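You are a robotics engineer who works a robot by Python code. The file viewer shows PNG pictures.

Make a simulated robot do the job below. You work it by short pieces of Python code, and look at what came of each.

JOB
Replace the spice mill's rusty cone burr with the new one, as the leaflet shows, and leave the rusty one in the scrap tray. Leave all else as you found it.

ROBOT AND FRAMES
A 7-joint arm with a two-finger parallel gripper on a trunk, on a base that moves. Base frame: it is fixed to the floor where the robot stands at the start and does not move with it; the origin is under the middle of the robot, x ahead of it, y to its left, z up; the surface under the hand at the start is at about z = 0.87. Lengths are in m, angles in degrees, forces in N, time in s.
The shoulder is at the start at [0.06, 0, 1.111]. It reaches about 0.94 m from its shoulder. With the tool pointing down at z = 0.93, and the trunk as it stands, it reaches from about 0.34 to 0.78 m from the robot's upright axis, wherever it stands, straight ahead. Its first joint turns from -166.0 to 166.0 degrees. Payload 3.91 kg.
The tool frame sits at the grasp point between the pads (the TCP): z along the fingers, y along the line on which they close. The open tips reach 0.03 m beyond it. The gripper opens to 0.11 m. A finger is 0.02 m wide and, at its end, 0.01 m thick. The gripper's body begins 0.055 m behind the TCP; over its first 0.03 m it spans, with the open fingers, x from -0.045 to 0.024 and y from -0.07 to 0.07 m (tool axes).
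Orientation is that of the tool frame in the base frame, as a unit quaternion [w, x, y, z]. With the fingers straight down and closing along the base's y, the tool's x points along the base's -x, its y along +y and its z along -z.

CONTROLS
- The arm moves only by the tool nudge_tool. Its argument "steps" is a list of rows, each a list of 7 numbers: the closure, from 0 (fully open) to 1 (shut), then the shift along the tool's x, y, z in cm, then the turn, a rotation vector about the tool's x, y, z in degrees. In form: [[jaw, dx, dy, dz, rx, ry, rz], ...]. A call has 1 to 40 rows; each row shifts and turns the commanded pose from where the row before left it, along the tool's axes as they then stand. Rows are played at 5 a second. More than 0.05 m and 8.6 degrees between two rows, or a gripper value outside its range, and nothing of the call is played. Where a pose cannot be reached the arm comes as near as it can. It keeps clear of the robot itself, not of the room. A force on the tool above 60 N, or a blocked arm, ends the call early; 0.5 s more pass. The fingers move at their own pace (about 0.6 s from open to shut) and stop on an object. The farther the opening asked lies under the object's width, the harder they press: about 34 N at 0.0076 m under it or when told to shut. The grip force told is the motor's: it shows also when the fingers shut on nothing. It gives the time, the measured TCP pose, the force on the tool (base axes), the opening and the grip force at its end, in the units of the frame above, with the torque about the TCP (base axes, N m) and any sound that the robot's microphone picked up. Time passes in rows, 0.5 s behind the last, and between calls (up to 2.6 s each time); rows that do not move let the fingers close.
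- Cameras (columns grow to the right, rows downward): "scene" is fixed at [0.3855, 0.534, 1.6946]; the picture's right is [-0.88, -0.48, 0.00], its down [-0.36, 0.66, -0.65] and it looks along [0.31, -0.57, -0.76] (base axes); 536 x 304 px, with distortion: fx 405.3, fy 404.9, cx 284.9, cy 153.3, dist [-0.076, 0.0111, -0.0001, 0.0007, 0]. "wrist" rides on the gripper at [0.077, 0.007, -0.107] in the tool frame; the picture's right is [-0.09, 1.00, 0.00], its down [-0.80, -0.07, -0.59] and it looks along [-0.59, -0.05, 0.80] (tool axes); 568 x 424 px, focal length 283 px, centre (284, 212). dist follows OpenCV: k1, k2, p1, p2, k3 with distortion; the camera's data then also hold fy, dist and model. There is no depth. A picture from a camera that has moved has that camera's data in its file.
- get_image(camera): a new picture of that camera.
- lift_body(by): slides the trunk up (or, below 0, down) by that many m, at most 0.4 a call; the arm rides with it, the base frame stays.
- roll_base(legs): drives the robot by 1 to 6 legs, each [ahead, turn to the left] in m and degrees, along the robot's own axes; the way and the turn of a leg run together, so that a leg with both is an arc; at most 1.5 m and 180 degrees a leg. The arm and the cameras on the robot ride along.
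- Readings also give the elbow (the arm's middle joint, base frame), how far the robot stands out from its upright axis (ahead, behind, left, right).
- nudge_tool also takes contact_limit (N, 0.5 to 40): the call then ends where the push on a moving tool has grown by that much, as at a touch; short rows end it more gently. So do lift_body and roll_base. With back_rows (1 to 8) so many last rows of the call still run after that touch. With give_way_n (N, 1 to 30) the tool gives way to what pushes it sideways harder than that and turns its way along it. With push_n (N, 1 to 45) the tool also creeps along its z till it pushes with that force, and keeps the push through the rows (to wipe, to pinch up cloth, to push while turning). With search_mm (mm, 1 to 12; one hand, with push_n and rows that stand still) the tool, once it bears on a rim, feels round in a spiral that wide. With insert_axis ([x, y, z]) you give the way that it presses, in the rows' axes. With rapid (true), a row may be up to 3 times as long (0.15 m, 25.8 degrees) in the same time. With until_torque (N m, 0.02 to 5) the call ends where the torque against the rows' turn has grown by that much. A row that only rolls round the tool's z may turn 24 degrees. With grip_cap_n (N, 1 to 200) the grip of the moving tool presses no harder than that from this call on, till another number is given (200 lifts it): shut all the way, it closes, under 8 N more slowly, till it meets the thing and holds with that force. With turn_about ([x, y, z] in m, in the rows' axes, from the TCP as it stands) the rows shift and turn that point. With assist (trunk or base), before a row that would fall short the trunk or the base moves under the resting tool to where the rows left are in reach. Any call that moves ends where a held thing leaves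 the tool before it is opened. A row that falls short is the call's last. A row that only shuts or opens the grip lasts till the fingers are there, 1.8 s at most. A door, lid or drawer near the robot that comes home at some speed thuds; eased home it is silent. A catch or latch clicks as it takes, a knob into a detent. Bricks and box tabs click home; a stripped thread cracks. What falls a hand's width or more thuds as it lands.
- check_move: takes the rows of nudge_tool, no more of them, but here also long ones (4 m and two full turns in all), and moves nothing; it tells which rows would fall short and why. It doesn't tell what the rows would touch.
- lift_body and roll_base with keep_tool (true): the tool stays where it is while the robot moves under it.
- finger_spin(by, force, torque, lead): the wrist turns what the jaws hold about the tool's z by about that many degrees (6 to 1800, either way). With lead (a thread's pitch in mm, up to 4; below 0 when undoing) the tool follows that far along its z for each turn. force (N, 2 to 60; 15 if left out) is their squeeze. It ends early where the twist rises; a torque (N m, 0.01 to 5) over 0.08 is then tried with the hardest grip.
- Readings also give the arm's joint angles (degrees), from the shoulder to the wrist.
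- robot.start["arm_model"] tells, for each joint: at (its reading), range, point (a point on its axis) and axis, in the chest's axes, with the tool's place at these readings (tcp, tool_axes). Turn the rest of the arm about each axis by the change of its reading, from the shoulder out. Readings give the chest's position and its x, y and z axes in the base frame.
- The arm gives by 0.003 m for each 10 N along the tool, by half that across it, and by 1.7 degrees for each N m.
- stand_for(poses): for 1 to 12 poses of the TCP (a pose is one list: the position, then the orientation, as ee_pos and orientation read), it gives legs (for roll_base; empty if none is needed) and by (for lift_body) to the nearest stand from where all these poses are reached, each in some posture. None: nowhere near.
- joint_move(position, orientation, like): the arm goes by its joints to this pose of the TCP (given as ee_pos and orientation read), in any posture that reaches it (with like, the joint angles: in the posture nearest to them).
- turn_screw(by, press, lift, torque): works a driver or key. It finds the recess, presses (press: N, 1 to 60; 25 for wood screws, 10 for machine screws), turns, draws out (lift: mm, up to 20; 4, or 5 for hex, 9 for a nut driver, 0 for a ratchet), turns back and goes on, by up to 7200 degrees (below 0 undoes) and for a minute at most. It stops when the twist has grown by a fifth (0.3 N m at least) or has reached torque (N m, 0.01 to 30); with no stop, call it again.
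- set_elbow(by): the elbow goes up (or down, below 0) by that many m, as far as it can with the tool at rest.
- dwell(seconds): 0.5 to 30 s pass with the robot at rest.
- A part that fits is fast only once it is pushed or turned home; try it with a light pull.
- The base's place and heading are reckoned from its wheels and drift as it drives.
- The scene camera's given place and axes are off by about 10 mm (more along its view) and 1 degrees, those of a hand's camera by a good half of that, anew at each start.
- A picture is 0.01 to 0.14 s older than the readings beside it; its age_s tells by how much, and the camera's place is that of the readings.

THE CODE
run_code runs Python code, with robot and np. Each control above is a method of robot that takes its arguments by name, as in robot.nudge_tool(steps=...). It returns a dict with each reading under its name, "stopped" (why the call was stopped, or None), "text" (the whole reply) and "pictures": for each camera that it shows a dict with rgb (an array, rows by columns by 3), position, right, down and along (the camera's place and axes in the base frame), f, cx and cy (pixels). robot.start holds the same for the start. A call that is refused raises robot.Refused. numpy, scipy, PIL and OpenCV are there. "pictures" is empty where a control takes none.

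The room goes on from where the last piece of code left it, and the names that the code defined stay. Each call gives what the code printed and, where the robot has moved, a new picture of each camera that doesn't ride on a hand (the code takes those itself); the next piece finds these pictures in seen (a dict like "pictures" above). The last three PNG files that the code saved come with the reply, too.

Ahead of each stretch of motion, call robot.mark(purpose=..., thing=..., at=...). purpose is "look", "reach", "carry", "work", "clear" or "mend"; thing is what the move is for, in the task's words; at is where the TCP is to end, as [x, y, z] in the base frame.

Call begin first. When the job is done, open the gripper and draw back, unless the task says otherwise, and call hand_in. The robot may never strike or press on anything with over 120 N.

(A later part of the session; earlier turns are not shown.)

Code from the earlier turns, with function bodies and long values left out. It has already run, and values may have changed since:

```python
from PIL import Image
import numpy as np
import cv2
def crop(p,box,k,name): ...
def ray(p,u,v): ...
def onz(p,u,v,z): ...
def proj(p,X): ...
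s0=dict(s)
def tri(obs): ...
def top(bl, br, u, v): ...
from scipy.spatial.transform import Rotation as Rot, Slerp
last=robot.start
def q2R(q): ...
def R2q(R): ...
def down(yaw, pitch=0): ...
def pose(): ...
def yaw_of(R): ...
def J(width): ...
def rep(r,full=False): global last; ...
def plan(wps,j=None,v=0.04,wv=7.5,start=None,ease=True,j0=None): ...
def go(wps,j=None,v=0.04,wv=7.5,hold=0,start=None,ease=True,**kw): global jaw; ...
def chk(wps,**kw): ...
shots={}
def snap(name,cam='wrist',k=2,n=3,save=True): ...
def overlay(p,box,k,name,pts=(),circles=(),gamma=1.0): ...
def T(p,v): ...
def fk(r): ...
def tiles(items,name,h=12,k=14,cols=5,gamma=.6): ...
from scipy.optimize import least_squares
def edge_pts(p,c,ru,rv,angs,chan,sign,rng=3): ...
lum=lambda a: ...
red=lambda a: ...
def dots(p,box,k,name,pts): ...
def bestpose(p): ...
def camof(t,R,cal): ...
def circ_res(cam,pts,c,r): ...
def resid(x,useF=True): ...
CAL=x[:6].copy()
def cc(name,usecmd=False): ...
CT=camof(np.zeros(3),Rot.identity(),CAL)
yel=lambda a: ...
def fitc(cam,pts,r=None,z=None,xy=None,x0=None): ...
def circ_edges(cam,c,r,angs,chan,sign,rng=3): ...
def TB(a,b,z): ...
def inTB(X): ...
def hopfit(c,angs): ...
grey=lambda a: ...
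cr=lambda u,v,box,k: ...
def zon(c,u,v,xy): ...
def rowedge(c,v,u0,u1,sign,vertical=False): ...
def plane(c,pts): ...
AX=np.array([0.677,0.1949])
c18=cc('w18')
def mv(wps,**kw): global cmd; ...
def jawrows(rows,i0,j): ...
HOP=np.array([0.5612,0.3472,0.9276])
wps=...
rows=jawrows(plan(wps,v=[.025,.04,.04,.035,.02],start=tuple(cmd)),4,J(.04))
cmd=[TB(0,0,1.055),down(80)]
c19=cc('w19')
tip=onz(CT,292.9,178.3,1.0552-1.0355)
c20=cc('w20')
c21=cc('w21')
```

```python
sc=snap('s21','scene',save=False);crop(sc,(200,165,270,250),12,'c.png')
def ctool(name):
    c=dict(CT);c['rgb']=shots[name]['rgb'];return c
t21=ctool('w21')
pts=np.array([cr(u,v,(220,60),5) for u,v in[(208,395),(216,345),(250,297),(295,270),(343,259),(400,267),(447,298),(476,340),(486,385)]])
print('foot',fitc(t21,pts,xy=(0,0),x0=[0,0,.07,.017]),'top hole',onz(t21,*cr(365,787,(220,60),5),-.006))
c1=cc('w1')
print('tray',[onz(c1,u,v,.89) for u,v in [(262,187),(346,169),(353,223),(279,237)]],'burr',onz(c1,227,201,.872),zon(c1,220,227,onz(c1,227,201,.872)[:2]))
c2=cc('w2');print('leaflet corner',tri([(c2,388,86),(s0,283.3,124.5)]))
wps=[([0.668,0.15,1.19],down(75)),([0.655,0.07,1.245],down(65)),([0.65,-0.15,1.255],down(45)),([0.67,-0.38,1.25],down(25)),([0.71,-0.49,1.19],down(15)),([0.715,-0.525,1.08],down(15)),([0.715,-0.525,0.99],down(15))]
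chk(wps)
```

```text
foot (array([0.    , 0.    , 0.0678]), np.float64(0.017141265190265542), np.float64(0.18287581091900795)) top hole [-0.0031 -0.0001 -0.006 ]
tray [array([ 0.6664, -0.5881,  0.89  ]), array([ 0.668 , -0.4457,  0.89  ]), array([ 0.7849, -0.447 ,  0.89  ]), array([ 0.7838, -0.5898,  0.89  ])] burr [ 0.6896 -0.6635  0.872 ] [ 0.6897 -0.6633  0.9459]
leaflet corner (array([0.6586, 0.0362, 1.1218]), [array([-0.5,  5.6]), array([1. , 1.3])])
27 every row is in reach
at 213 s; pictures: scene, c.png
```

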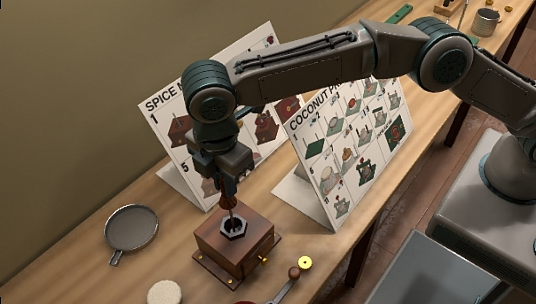

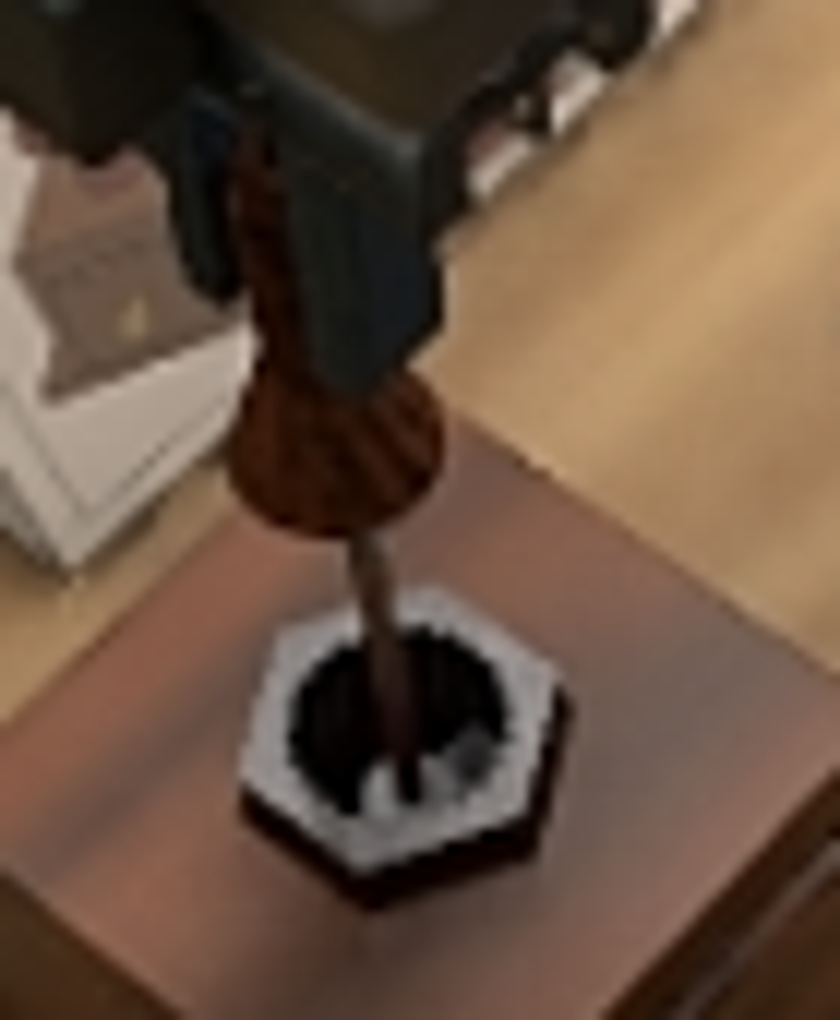

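```python
wps=[([0.675,0.185,1.145],down(79)),([0.668,0.15,1.19],down(75)),([0.655,0.07,1.245],down(65)),([0.65,-0.15,1.255],down(45)),([0.67,-0.38,1.25],down(25)),([0.715,-0.495,1.19],down(15)),([0.722,-0.527,1.10],down(15))]
mv(wps,v=[.025,.04,.045,.045,.045,.045,.04])
snap('w22');c22=cc('w22');print(c22['tcp'],last['elbow'],last['joint angles'])
```

```text
t 217.4 p [0.7224, -0.5269, 1.0988] yaw 15.3 z [ 0.  0. -1.] F [1.0, -0.3, -0.9] M [0.0, -0.02, -0.01] w 0.0173 g 33.5 stop None
   | joints allow a turn about the tool's z of: [240.0, -140.0]
   cmd [ 0.722 -0.527  1.1  ] meas-cmd mm [ 0.4  0.1 -1.2] rot [0.   0.   0.29]
[ 0.7222 -0.5275  1.0986] [0.423, -0.3528, 1.3717] [13.6, 41.5, -7.3, 66.0, 5.0, 72.8, -45.8]
at 217 s; pictures: scene, w22.png
```

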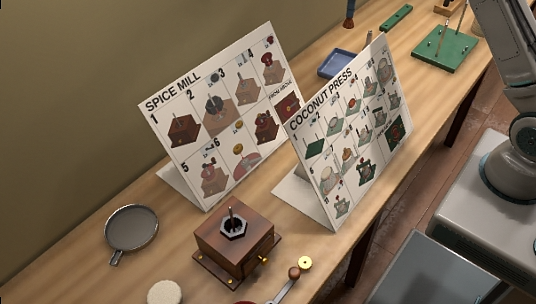

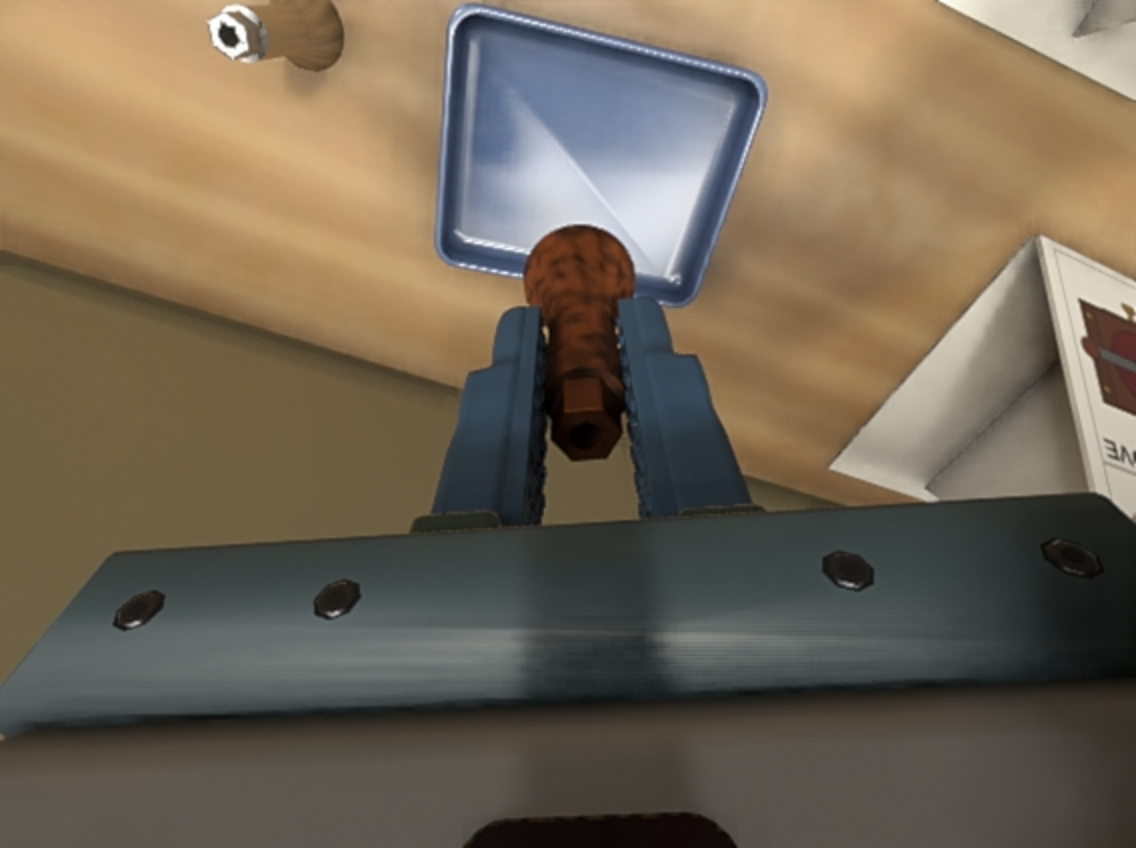

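```python
print('tray',[onz(c22,u,v,.89) for u,v in [(227,0),(385,38),(347,155),(216,130)]])
crop(c22,(90,0,190,50),14,'a.png')
mv([([0.724,-0.52,0.965],down(15))],v=.035)
r=mv([([0.724,-0.52,0.935],None)],v=.002,ease=False,contact_limit=3)
snap('w23');c23=cc('w23');print(c23['tcp'],last['elbow'],last['joint angles'])
```

```text
tray [array([ 0.6644, -0.5913,  0.89  ]), array([ 0.6661, -0.4451,  0.89  ]), array([ 0.7859, -0.4426,  0.89  ]), array([ 0.7834, -0.5958,  0.89  ])]
t 219.0 p [0.7254, -0.5193, 0.9623] yaw 15.2 z [ 0.  0. -1.] F [0.4, -0.1, -1.4] M [0.01, 0.0, -0.01] w 0.0173 g 34.0 stop None
   | joints allow a turn about the tool's z of: [250.0, -160.0]
   cmd [ 0.724 -0.52   0.965] meas-cmd mm [ 1.4  0.7 -2.7] rot [0.   0.   0.17]
t 222.2 p [0.7259, -0.521, 0.9434] yaw 15.2 z [ 0.002 -0.002 -1.   ] F [-0.7, 0.0, 0.8] M [-0.02, -0.05, 0.0] w 0.0173 g 34.3 stop stopped in row 13: the force on the tool changed by as much as was asked; the commanded pose now lies on the row's line, as far along as the tool got
   | joints allow a turn about the tool's z of: [250.0, -160.0]
   | stopped in row 13: the force on the tool changed by as much as was asked; the commanded pose now lies on the row's line, as far along as the tool got
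   cmd [ 0.724  -0.52    0.9434] meas-cmd mm [ 1.9 -1.   0. ] rot [-0.1  -0.13  0.17]
[ 0.7253 -0.5212  0.9431] [0.4623, -0.3644, 1.3198] [12.7, 50.9, -7.2, 75.3, 6.9, 54.1, -46.5]
at 222 s; pictures: scene, a.png, w23.png
```

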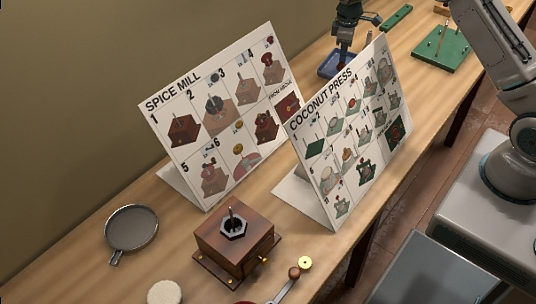

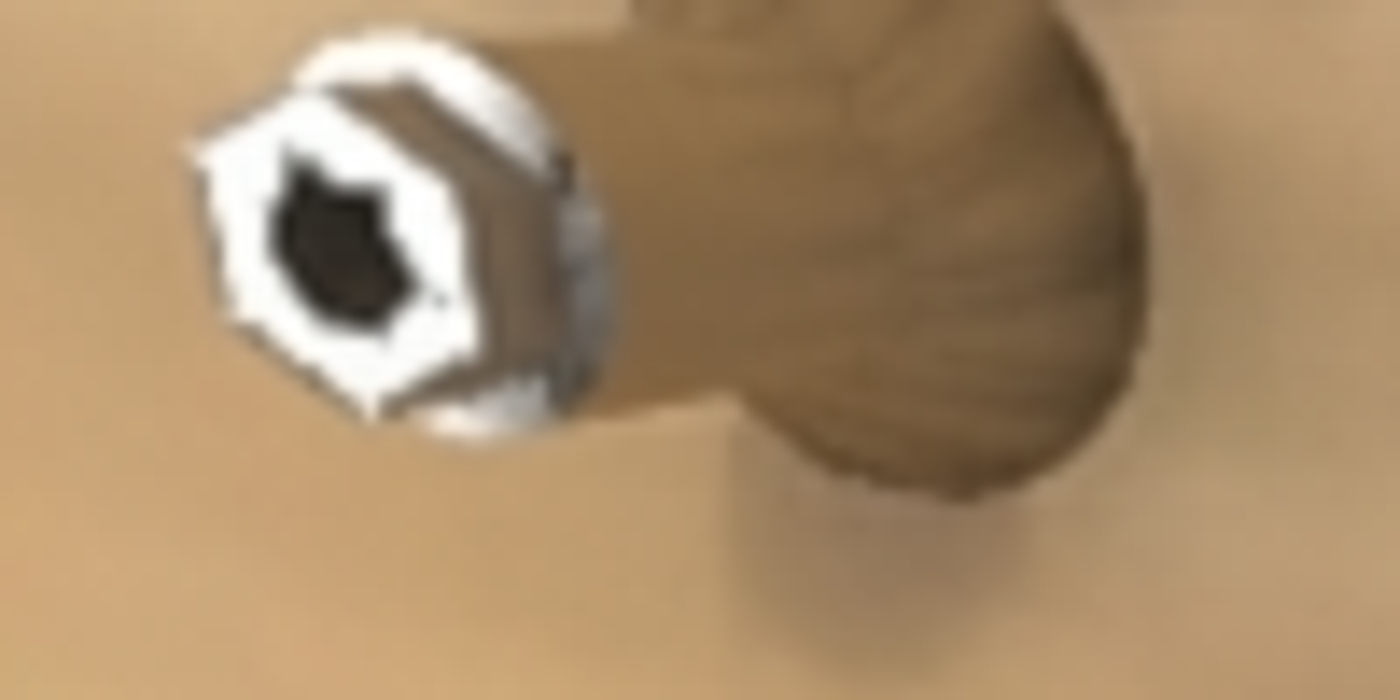

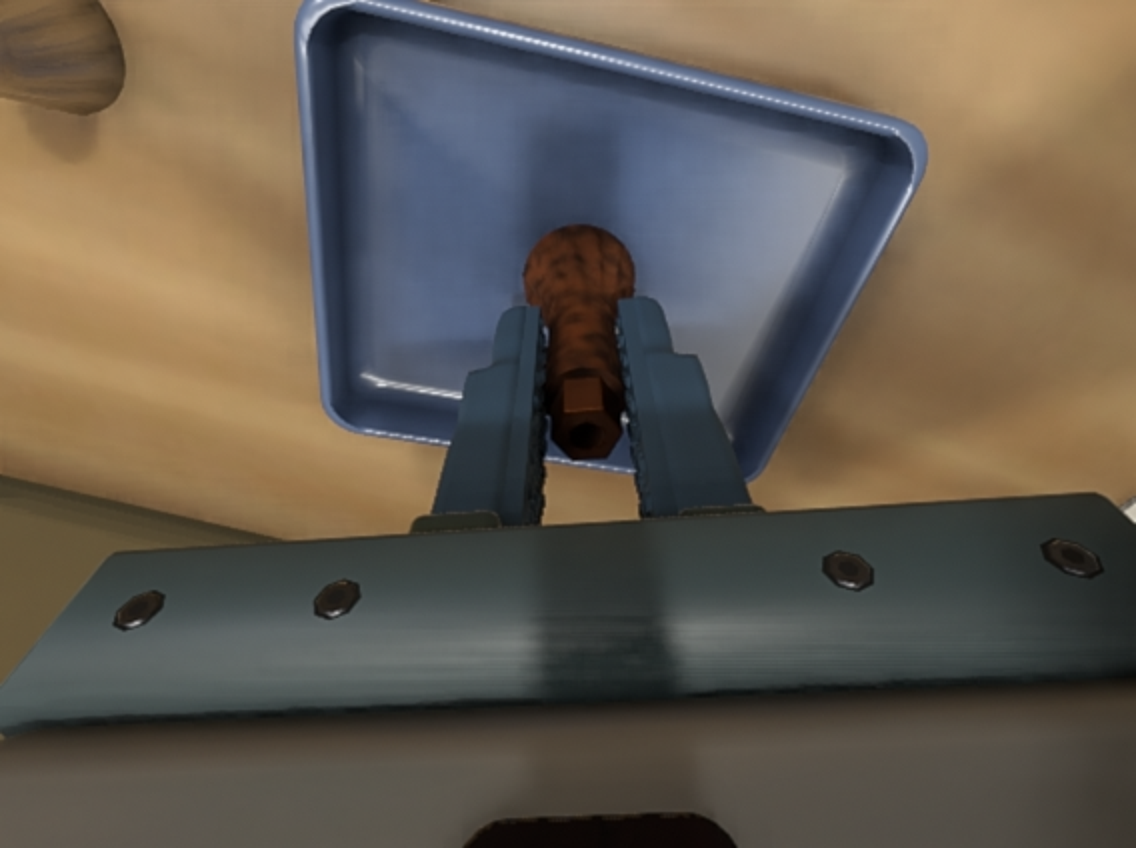

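```python
hx=[cr(u,v,(90,0),14) for u,v in[(190,152),(315,85),(450,188),(483,352),(375,415),(232,320)]]
def hexfit(c,hx,z):
    P=np.array([onz(c,u,v,z) for u,v in hx]);d=P[:,:2]-P[:,:2].mean(0);a=np.arctan2(d[:,1],d[:,0])
    return P.mean(0),np.linalg.norm(d,axis=1).mean(),np.degrees(np.angle(np.exp(6j*a).sum())/6),(np.degrees(a)%60).round(1)
print(hexfit(c22,hx,.947));print(tri([(c22,*cr(340,252,(90,0),14)),(c1,220,226.7)]))
print('foot',fitc(c22,np.array([cr(u,v,(90,0),14) for u,v in[(1055,10),(1120,120),(1150,250),(1130,380),(1060,465),(955,502),(840,470)]]),z=.870,x0=[.69,-.663,.87,.017]))
# model of the mill's fixed features; predicted places for picking
zb=.9566;hb_=.0598
MF={'bFR':TB(-hb_,-hb_,zb),'bRR':TB(hb_,-hb_,zb),'bRL':TB(hb_,hb_,zb),'bFL':TB(-hb_,hb_,zb),'leaf':np.array([0.7937,0.1548,0.8719]),'tip':np.r_[AX,1.0355]}
def vis(c,X):
    q=proj(c,X);return q
items=[]
for n in ('w10','w15','w16','w17','w19','w20','w21'):
    c=cc(n)
    for k in MF: items.append((shots[n],*proj(c,MF[k]).round(1)))
tiles(items,'a.png',h=7,k=14,cols=6)
```

```text
(array([ 0.688 , -0.6628,  0.947 ]), np.float64(0.00728820976209667), np.float64(3.7708100502279525), array([5.7, 0.8, 3.5, 4.7, 4.4, 3.5]))
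(array([ 0.6878, -0.6624,  0.9477]), [array([0.3, 0. ]), array([-0.1,  0. ])])
foot (array([ 0.6883, -0.6627,  0.87  ]), np.float64(0.01734417793499334), np.float64(0.08176306423638363))
at 222 s; pictures: a.png
```

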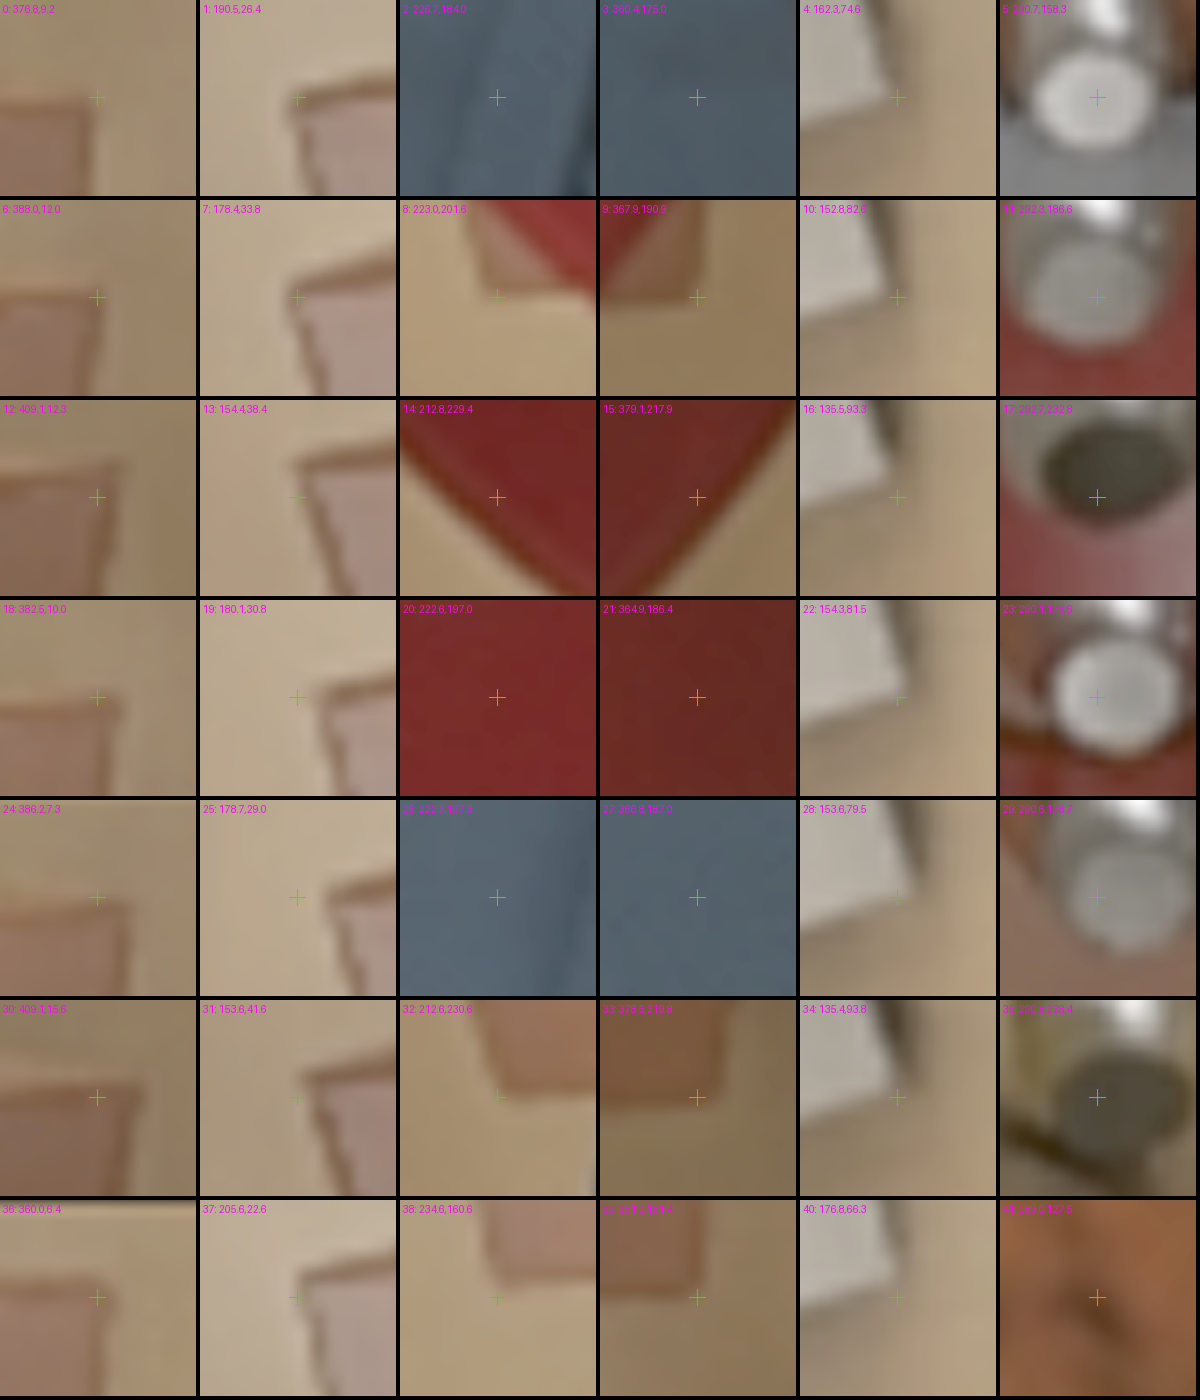

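```python
robot.mark(purpose='clear',thing="rusty cone burr",at=[0.724,-0.52,0.995])
rep(robot.nudge_tool(steps=[[J(.04),0,0,0,0,0,0]]));jaw=J(.04)
cmd[0]=np.array([0.7247,-0.5204,0.9433])
NB=np.array([0.688,-0.6627])
robot.mark(purpose='reach',thing="new cone burr",at=[0.688,-0.6627,0.9405])
mv([([0.7247,-0.5204,0.99],None),([0.718,-0.55,1.008],down(19)),([0.693,-0.645,1.005],down(32)),([*NB,0.985],down(33.6))],v=[.025,.03,.04,.02])
snap('w24');c24=cc('w24');print(c24['tcp'])
overlay(c24,(250,90,330,180),12,'a.png',pts=[np.r_[NB,.947]],circles=[(np.r_[NB,.87],.0173)],gamma=.8)
```

```text
t 222.8 p [0.7248, -0.5193, 0.9425] yaw 15.3 z [ 0.002 -0.002 -1.   ] F [0.3, -0.5, -0.3] M [-0.03, 0.0, 0.0] w 0.0406 g 0.1 stop None
   | mean force: [0.09, 0.01, 0.41]
   | joints allow a turn about the tool's z of: [250.0, -160.0]
t 224.9 p [0.689, -0.6619, 0.9829] yaw 33.8 z [ 0.002 -0.001 -1.   ] F [0.5, 0.5, -0.3] M [-0.03, 0.01, 0.01] w 0.0406 g 0.0 stop None
   | joints allow a turn about the tool's z of: [270.0, -110.0]
   cmd [ 0.688  -0.6627  0.985 ] meas-cmd mm [ 1.   0.8 -2.1] rot [-0.08 -0.14  0.23]
[ 0.6895 -0.662   0.9826]
at 225 s; pictures: scene, w24.png, a.png
```

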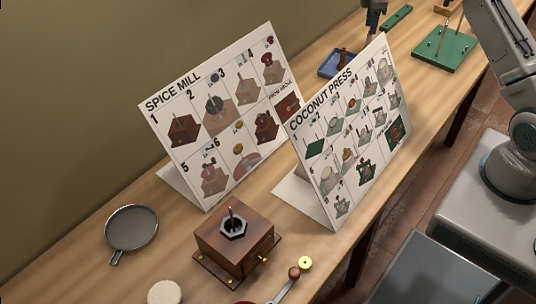

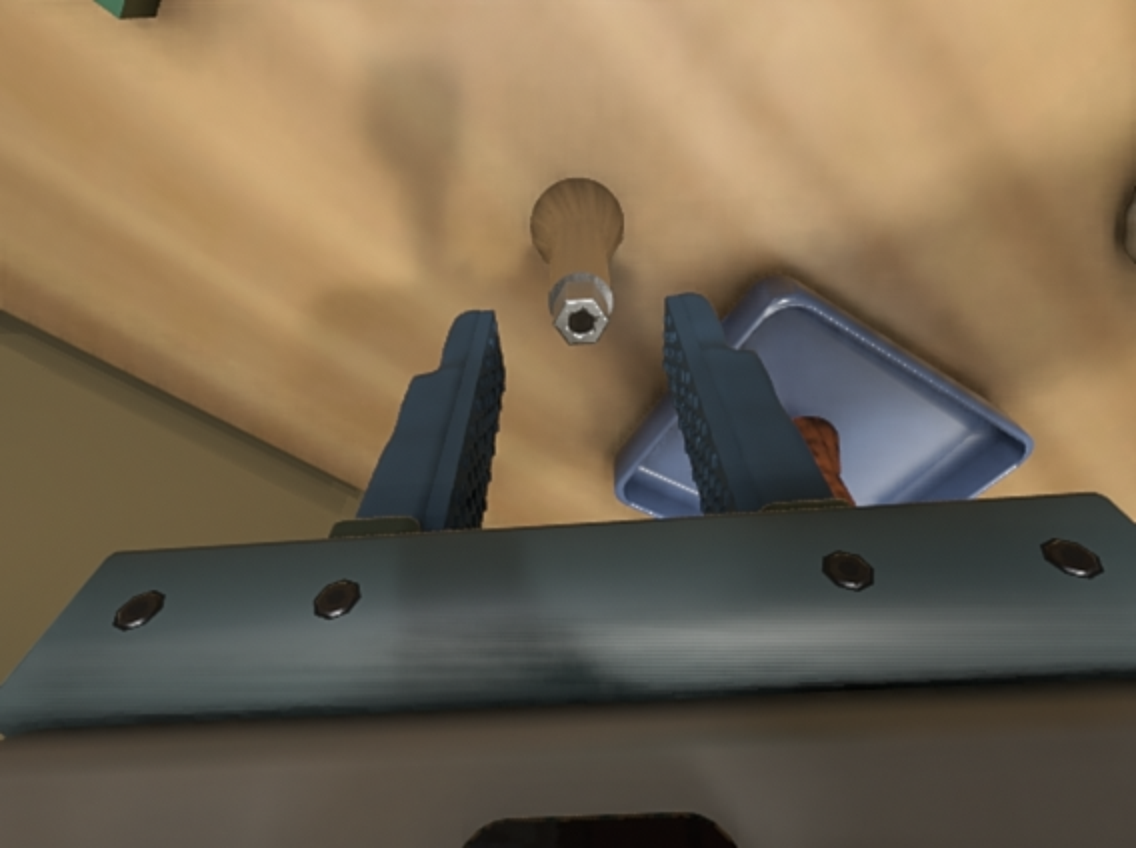

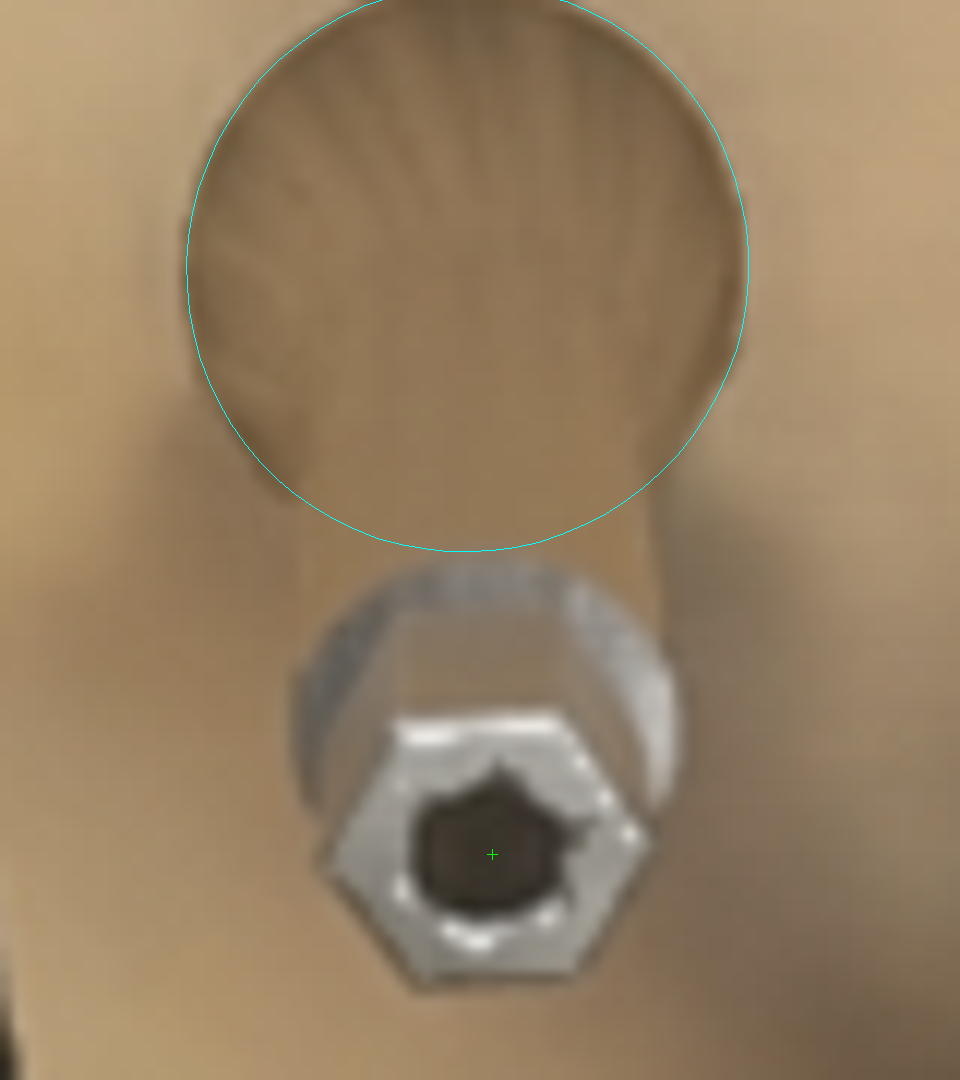

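```python
hx=[cr(u,v,(250,90),12) for u,v in[(398,718),(560,710),(653,843),(577,980),(415,992),(322,865)]]
hf=hexfit(c24,hx,.947);print(hf,yaw_of(c24['R']))
cmd[0]=c24['tcp'].copy()
mv([([*NB,0.9403],None)],v=.015,j=J(.032))
rep(robot.nudge_tool(steps=[[1,0,0,0,0,0,0]]));jaw=1.0
snap('w25',save=False);c25=cc('w25');print(c25['tcp']);crop(shots['w25'],(240,100,340,240),8,'a.png');crop(shots['w23'],(240,100,340,240),8,'b.png')
```

```text
(array([ 0.6881, -0.6629,  0.947 ]), np.float64(0.007359262288685752), np.float64(3.0710781348771183), array([0.5, 5.1, 3.1, 2.3, 4.2, 3.3])) 33.76916617145275
t 226.3 p [0.6871, -0.6611, 0.9407] yaw 33.8 z [ 0.002 -0.001 -1.   ] F [-0.9, 0.8, 0.0] M [-0.03, 0.02, -0.01] w 0.0313 g 0.1 stop None
   | joints allow a turn about the tool's z of: [270.0, -120.0]
   cmd [ 0.688  -0.6627  0.9403] meas-cmd mm [-0.9  1.6  0.4] rot [-0.08 -0.14  0.23]
t 227.0 p [0.6871, -0.6613, 0.9406] yaw 33.8 z [ 0.002 -0.001 -1.   ] F [-0.3, -0.8, 0.5] M [0.02, 0.01, 0.03] w 0.0165 g 34.2 stop None
   | mean force: [-0.3, -0.15, 0.05]
   | joints allow a turn about the tool's z of: [270.0, -120.0]
[ 0.6873 -0.6626  0.9401]
at 227 s; pictures: scene, a.png, b.png
```

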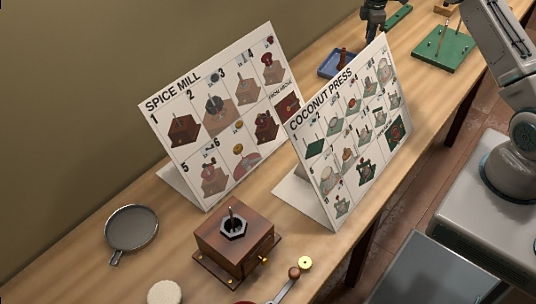

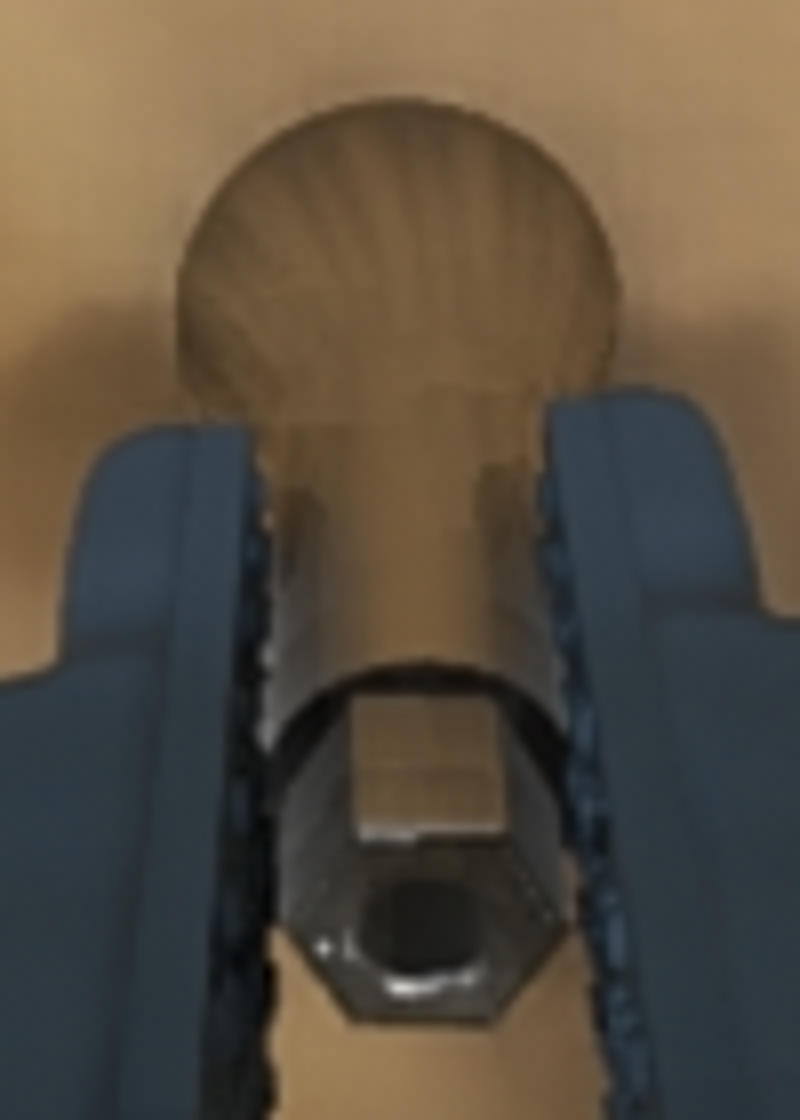

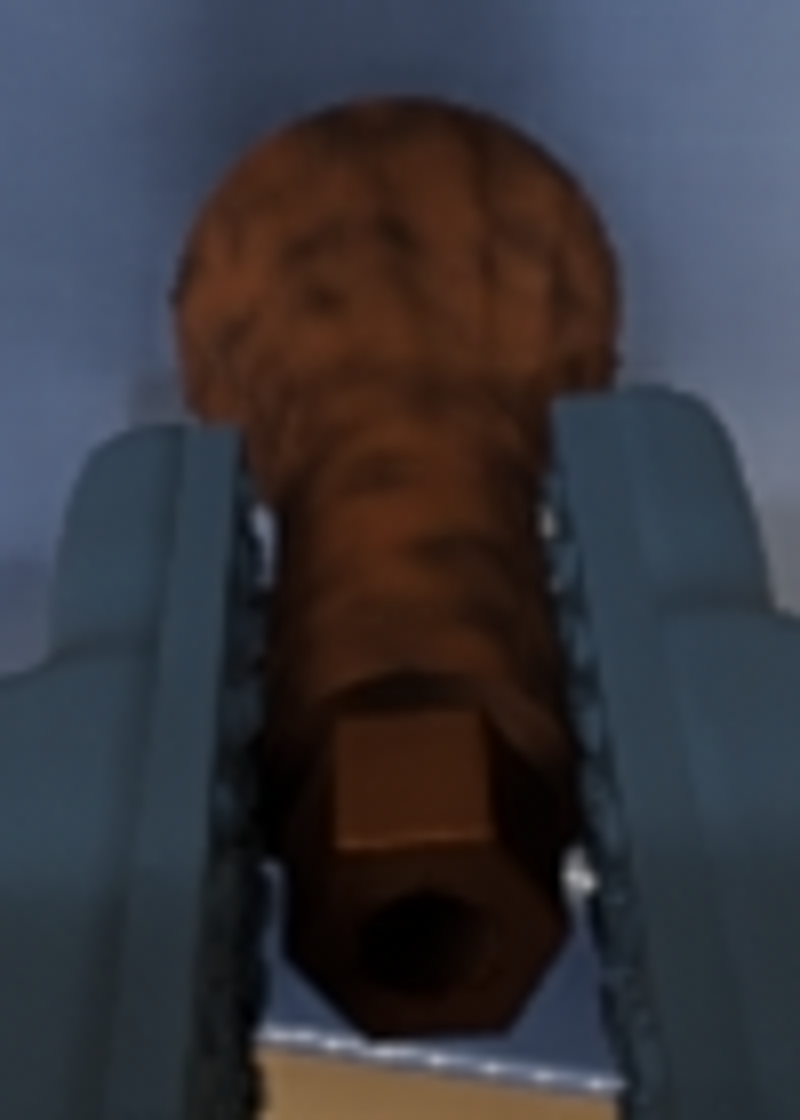

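```python
robot.mark(purpose='carry',thing="new cone burr onto the mill's shaft",at=[float(AX[0]),float(AX[1]),1.015])
wps=[([*NB,1.0],None),([0.685,-0.62,1.12],down(35)),([0.675,-0.50,1.225],down(40)),([0.66,-0.38,1.255],down(46)),([0.65,-0.15,1.255],down(57)),([0.655,0.07,1.245],down(70)),([0.668,0.15,1.19],down(77)),([0.676,0.19,1.145],down(80)),(TB(0,0,1.125),down(80))]
chk(wps,v=[.025,.04,.045,.045,.045,.045,.04,.03,.015])
mv(wps,v=[.025,.04,.045,.045,.045,.045,.04,.03,.015])
snap('w26');c26=cc('w26');print(c26['tcp'])
a=Image.new('RGB',(1440,1000))
for i,n in enumerate(('w21','w26')): a.paste(Image.fromarray(shots[n]['rgb']).crop((195,0,375,250)).resize((720,1000),Image.BICUBIC),(720*i,0))
a.save('a.png')
```

```text
30 every row is in reach
t 233.5 p [0.6737, 0.1954, 1.1267] yaw 80.0 z [ 0.002  0.001 -1.   ] F [0.2, 0.0, -1.1] M [0.0, 0.03, 0.01] w 0.0165 g 34.2 stop None
   | joints allow a turn about the tool's z of: [220.0, -150.0]
   cmd [0.677  0.1949 1.125 ] meas-cmd mm [-3.3  0.5  1.7] rot [ 0.07 -0.09  0.02]
[0.6742 0.1948 1.1272]
at 234 s; pictures: scene, w26.png, a.png
```

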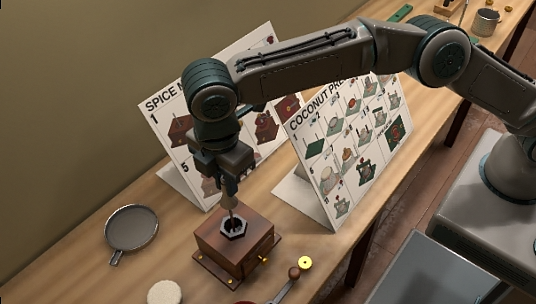

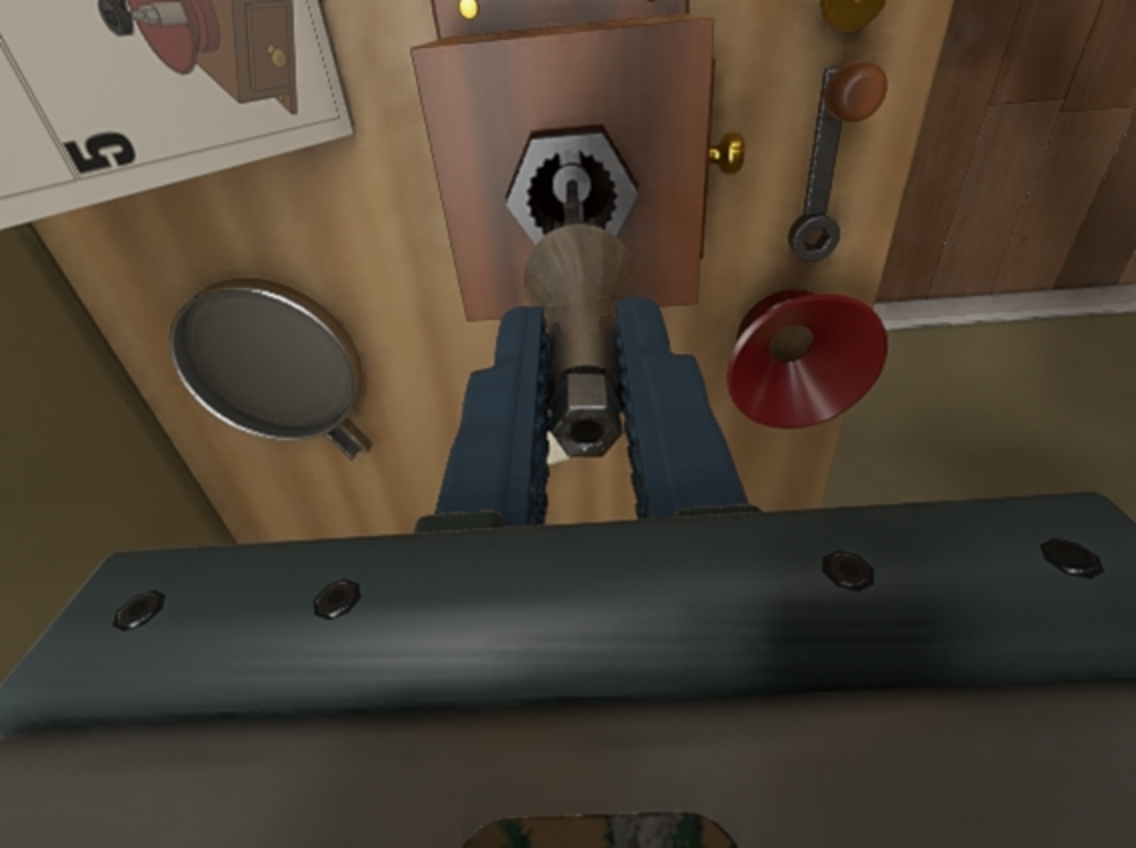

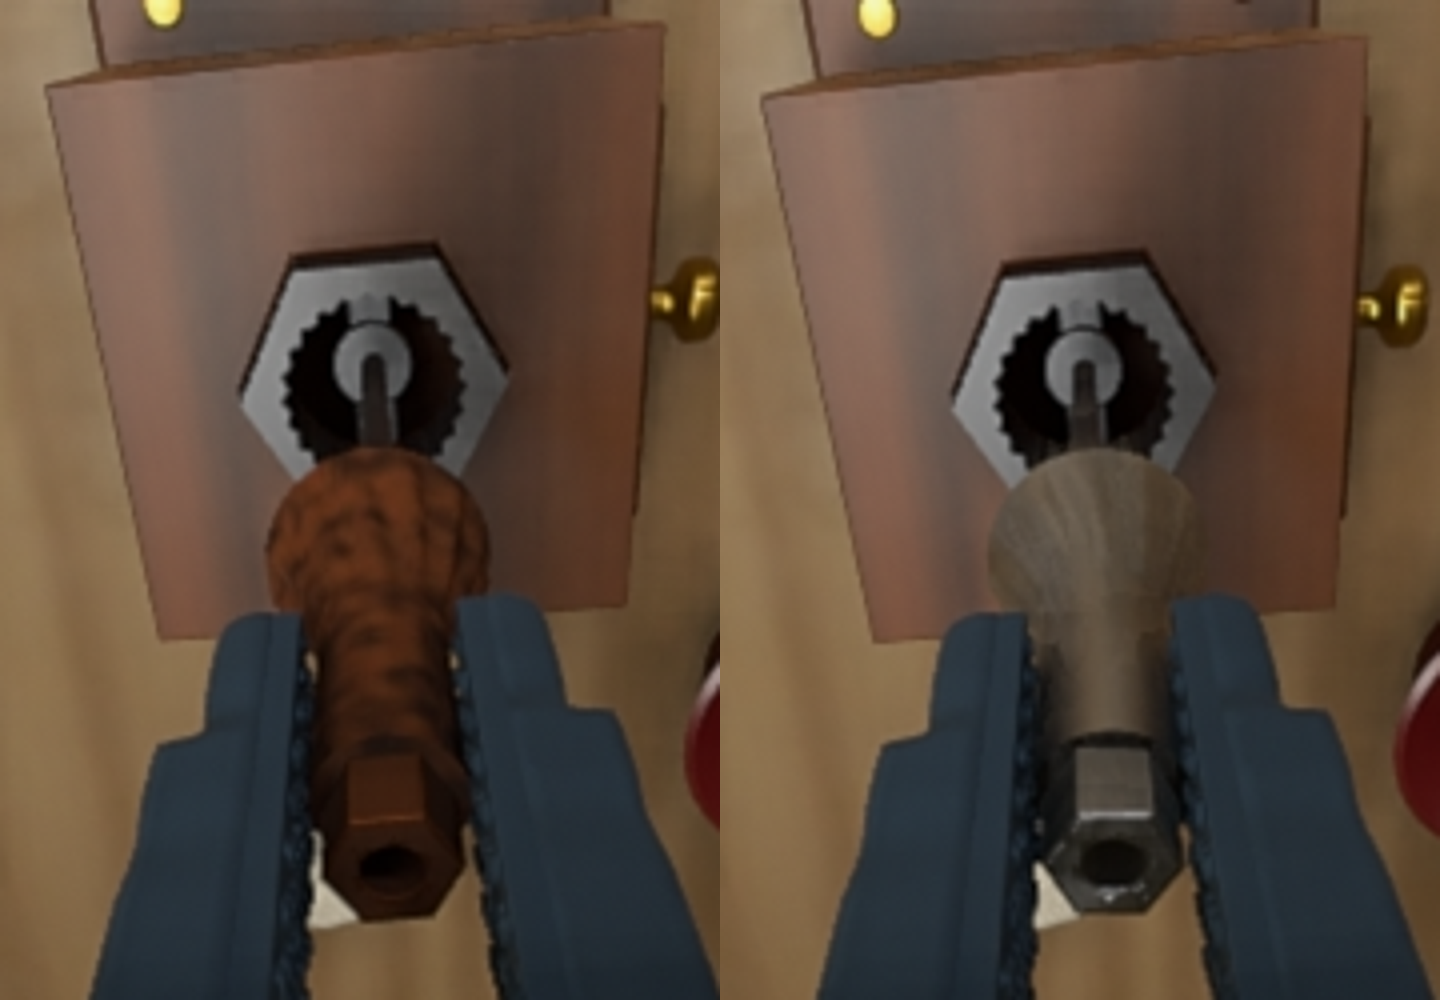

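```python
def Hplane(ca,cb,z):
    # homography from pixels of cb to pixels of ca over the plane at height z
    src=np.array([[100,20],[460,20],[460,220],[100,220]],np.float32)
    dst=np.array([proj(ca,onz(cb,u,v,z)) for u,v in src],np.float32);return cv2.getPerspectiveTransform(src,dst)
def grad(a):
    g=cv2.GaussianBlur(a.astype(np.float32),(0,0),.8);g=np.log(g+12)
    return np.sqrt((cv2.Sobel(g,cv2.CV_32F,1,0)**2+cv2.Sobel(g,cv2.CV_32F,0,1)**2).sum(2))
def track(ca,cb,X,h=8,sr=7):
    q=proj(cb,X);u,v=np.round(q).astype(int)
    pad=30
    if not(2<u<566 and 2<v<260): return None
    wa=cv2.warpPerspective(ca['rgb'],Hplane(ca,cb,X[2]),(568,424),flags=cv2.INTER_CUBIC|cv2.WARP_INVERSE_MAP,borderMode=cv2.BORDER_REPLICATE)
    A=cv2.copyMakeBorder(np.sqrt(grad(wa)),pad,pad,pad,pad,cv2.BORDER_REPLICATE);B=cv2.copyMakeBorder(np.sqrt(grad(cb['rgb'])),pad,pad,pad,pad,cv2.BORDER_REPLICATE)
    u+=pad;v+=pad
    m=cv2.matchTemplate(B[v-h-sr:v+h+sr+1,u-h-sr:u+h+sr+1],A[v-h:v+h+1,u-h:u+h+1],cv2.TM_CCOEFF_NORMED)
    m2=cv2.resize(m,None,fx=11,fy=11,interpolation=cv2.INTER_CUBIC);j,i=np.unravel_index(m2.argmax(),m2.shape)
    return q+np.array([(i-5)/11-sr,(j-5)/11-sr]),m.max()
def register(ca,name,feats,verbose=True,guess=None):
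    cb=cc(name)
    if guess is not None:
        t=cb['rgb'];cb=camof(guess[0],guess[1],CAL);cb.update(rgb=t,tcp=guess[0],R=guess[1])
    obs=[]
    for X in feats:
        t=track(ca,cb,X)
        if t is not None and t[1]>.7: obs.append((X,t[0],t[1]))
    def f(x):
        c=camof(cb['tcp']+x[:3],Rot.from_rotvec(x[3:])*cb['R'],CAL)
        return np.r_[np.concatenate([(proj(c,X)-q)/.25 for X,q,_ in obs]),x[:3]/.003,x[3:]/np.radians(.3)]
    so=least_squares(f,np.zeros(6),x_scale=.001,loss='soft_l1');x=so.x
    t=cb['tcp']+x[:3];R=Rot.from_rotvec(x[3:])*cb['R'];c=camof(t,R,CAL);c.update(rgb=cb['rgb'],tcp=t,R=R)
    if verbose: print(name,len(obs),'feats, rms px %.2f'%(np.sqrt(np.mean(so.fun[:-6]**2))*.25),'tcp',t,'z',R.as_matrix()[:,2],'yaw %.2f'%yaw_of(R))
    return c
F21=[onz(c21,u,v,z) for u,v,z in [(206,21.5,.9566),(360.5,6,.9566),(234.5,159.5,.9566),(351.5,151.5,.9566),(268,67,.967),(304,64,.967),(255,100,.967),(322,94,.967),(176.5,65,.872),(48,76,.89),(58,68,.89),(137,25,.885),(370,75,.91),(410,117,.88),(417,33,.876),(150,45,.878),(183,224,.88),(90,178,.885)]]
r26=register(c21,'w26',F21);print('ref',c21['tcp'],c21['R'].as_matrix()[:,2],yaw_of(c21['R']))
for n in ('w19','w20'): register(c21,n,F21)
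# foot of the burr in the hand, old and new
for n,ch,sg in(('w23',lambda a:a[...,0]-a[...,2],-1),('w25',lum,1),('w26',lum,-1)):
    t=ctool(n);pts=circ_edges(t,np.array([0,0,.0705]),.0173,range(-80,81,6) if n!='w26' else range(-40,41,5),ch,sg,rng=4);print(n,fitc(t,pts,z=.0705,r=.0173,x0=[0,0,0,0]))
ft=np.array([-0.001,0,.0705])
print('foot old',c21['tcp']+c21['R'].apply(ft),'new',r26['tcp']+r26['R'].apply(ft))
```

```text
w26 18 feats, rms px 0.10 tcp [0.6747 0.1936 1.1274] z [ 0.002  -0.0014 -1.    ] yaw 79.85
ref [0.677  0.1943 1.124 ] [ 0.0035  0.0029 -1.    ] 79.84328969235935
w19 13 feats, rms px 0.77 tcp [0.6779 0.1943 1.055 ] z [ 0.0003  0.0031 -1.    ] yaw 79.82
w20 12 feats, rms px 1.90 tcp [0.6766 0.1925 1.0141] z [-0.0028  0.0065 -1.    ] yaw 79.71
w23 (array([-0.0014, -0.0001,  0.0705]), 0.0173, np.float64(0.2195756082824337))
w25 (array([-0.0014,  0.    ,  0.0705]), 0.0173, np.float64(0.12033395154429698))
w26 (array([-0.0012,  0.0002,  0.0705]), 0.0173, np.float64(1.885290033401798))
foot old [0.6774 0.1955 1.0535] new [0.675  0.1945 1.0569]
at 234 s; pictures: none, as the robot has not moved
```

```python
print('box centre',np.mean(F21[:4],0),'ring',np.mean(F21[6:8],0),'shaft foot',onz(c21,288.3,91.5,.9445))
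ft=np.array([-0.0014,0,.0705])
cmd=[r26['tcp'].copy(),r26['R']]
Rt=Rot.from_rotvec([0,0,0])*down(79.85)
tgt=np.array([0.6774,0.1956])-Rt.apply(ft)[:2];print(tgt)
mv([([*tgt,1.112],Rt)],v=.008)
snap('w27',save=False);r27=register(c21,'w27',F21);print('foot',r27['tcp']+r27['R'].apply(ft))
```

```text
box centre [0.6765 0.1945 0.9566] ring [0.6763 0.1937 0.967 ] shaft foot [0.6762 0.1949 0.9445]
[0.6772 0.1942]
t 234.3 p [0.6769, 0.1946, 1.1124] yaw 80.0 z [ 0.002  0.001 -1.   ] F [0.2, 0.0, -0.5] M [-0.02, 0.0, 0.02] w 0.0165 g 34.3 stop None
   | joints allow a turn about the tool's z of: [220.0, -150.0]
   cmd [0.6772 0.1942 1.112 ] meas-cmd mm [-0.3  0.4  0.4] rot [ 0.07 -0.09  0.17]
w27 18 feats, rms px 0.56 tcp [0.678  0.1942 1.1117] z [-0.0001  0.0006 -1.    ] yaw 79.88
foot [0.6782 0.1956 1.0412]
at 234 s; pictures: scene
```

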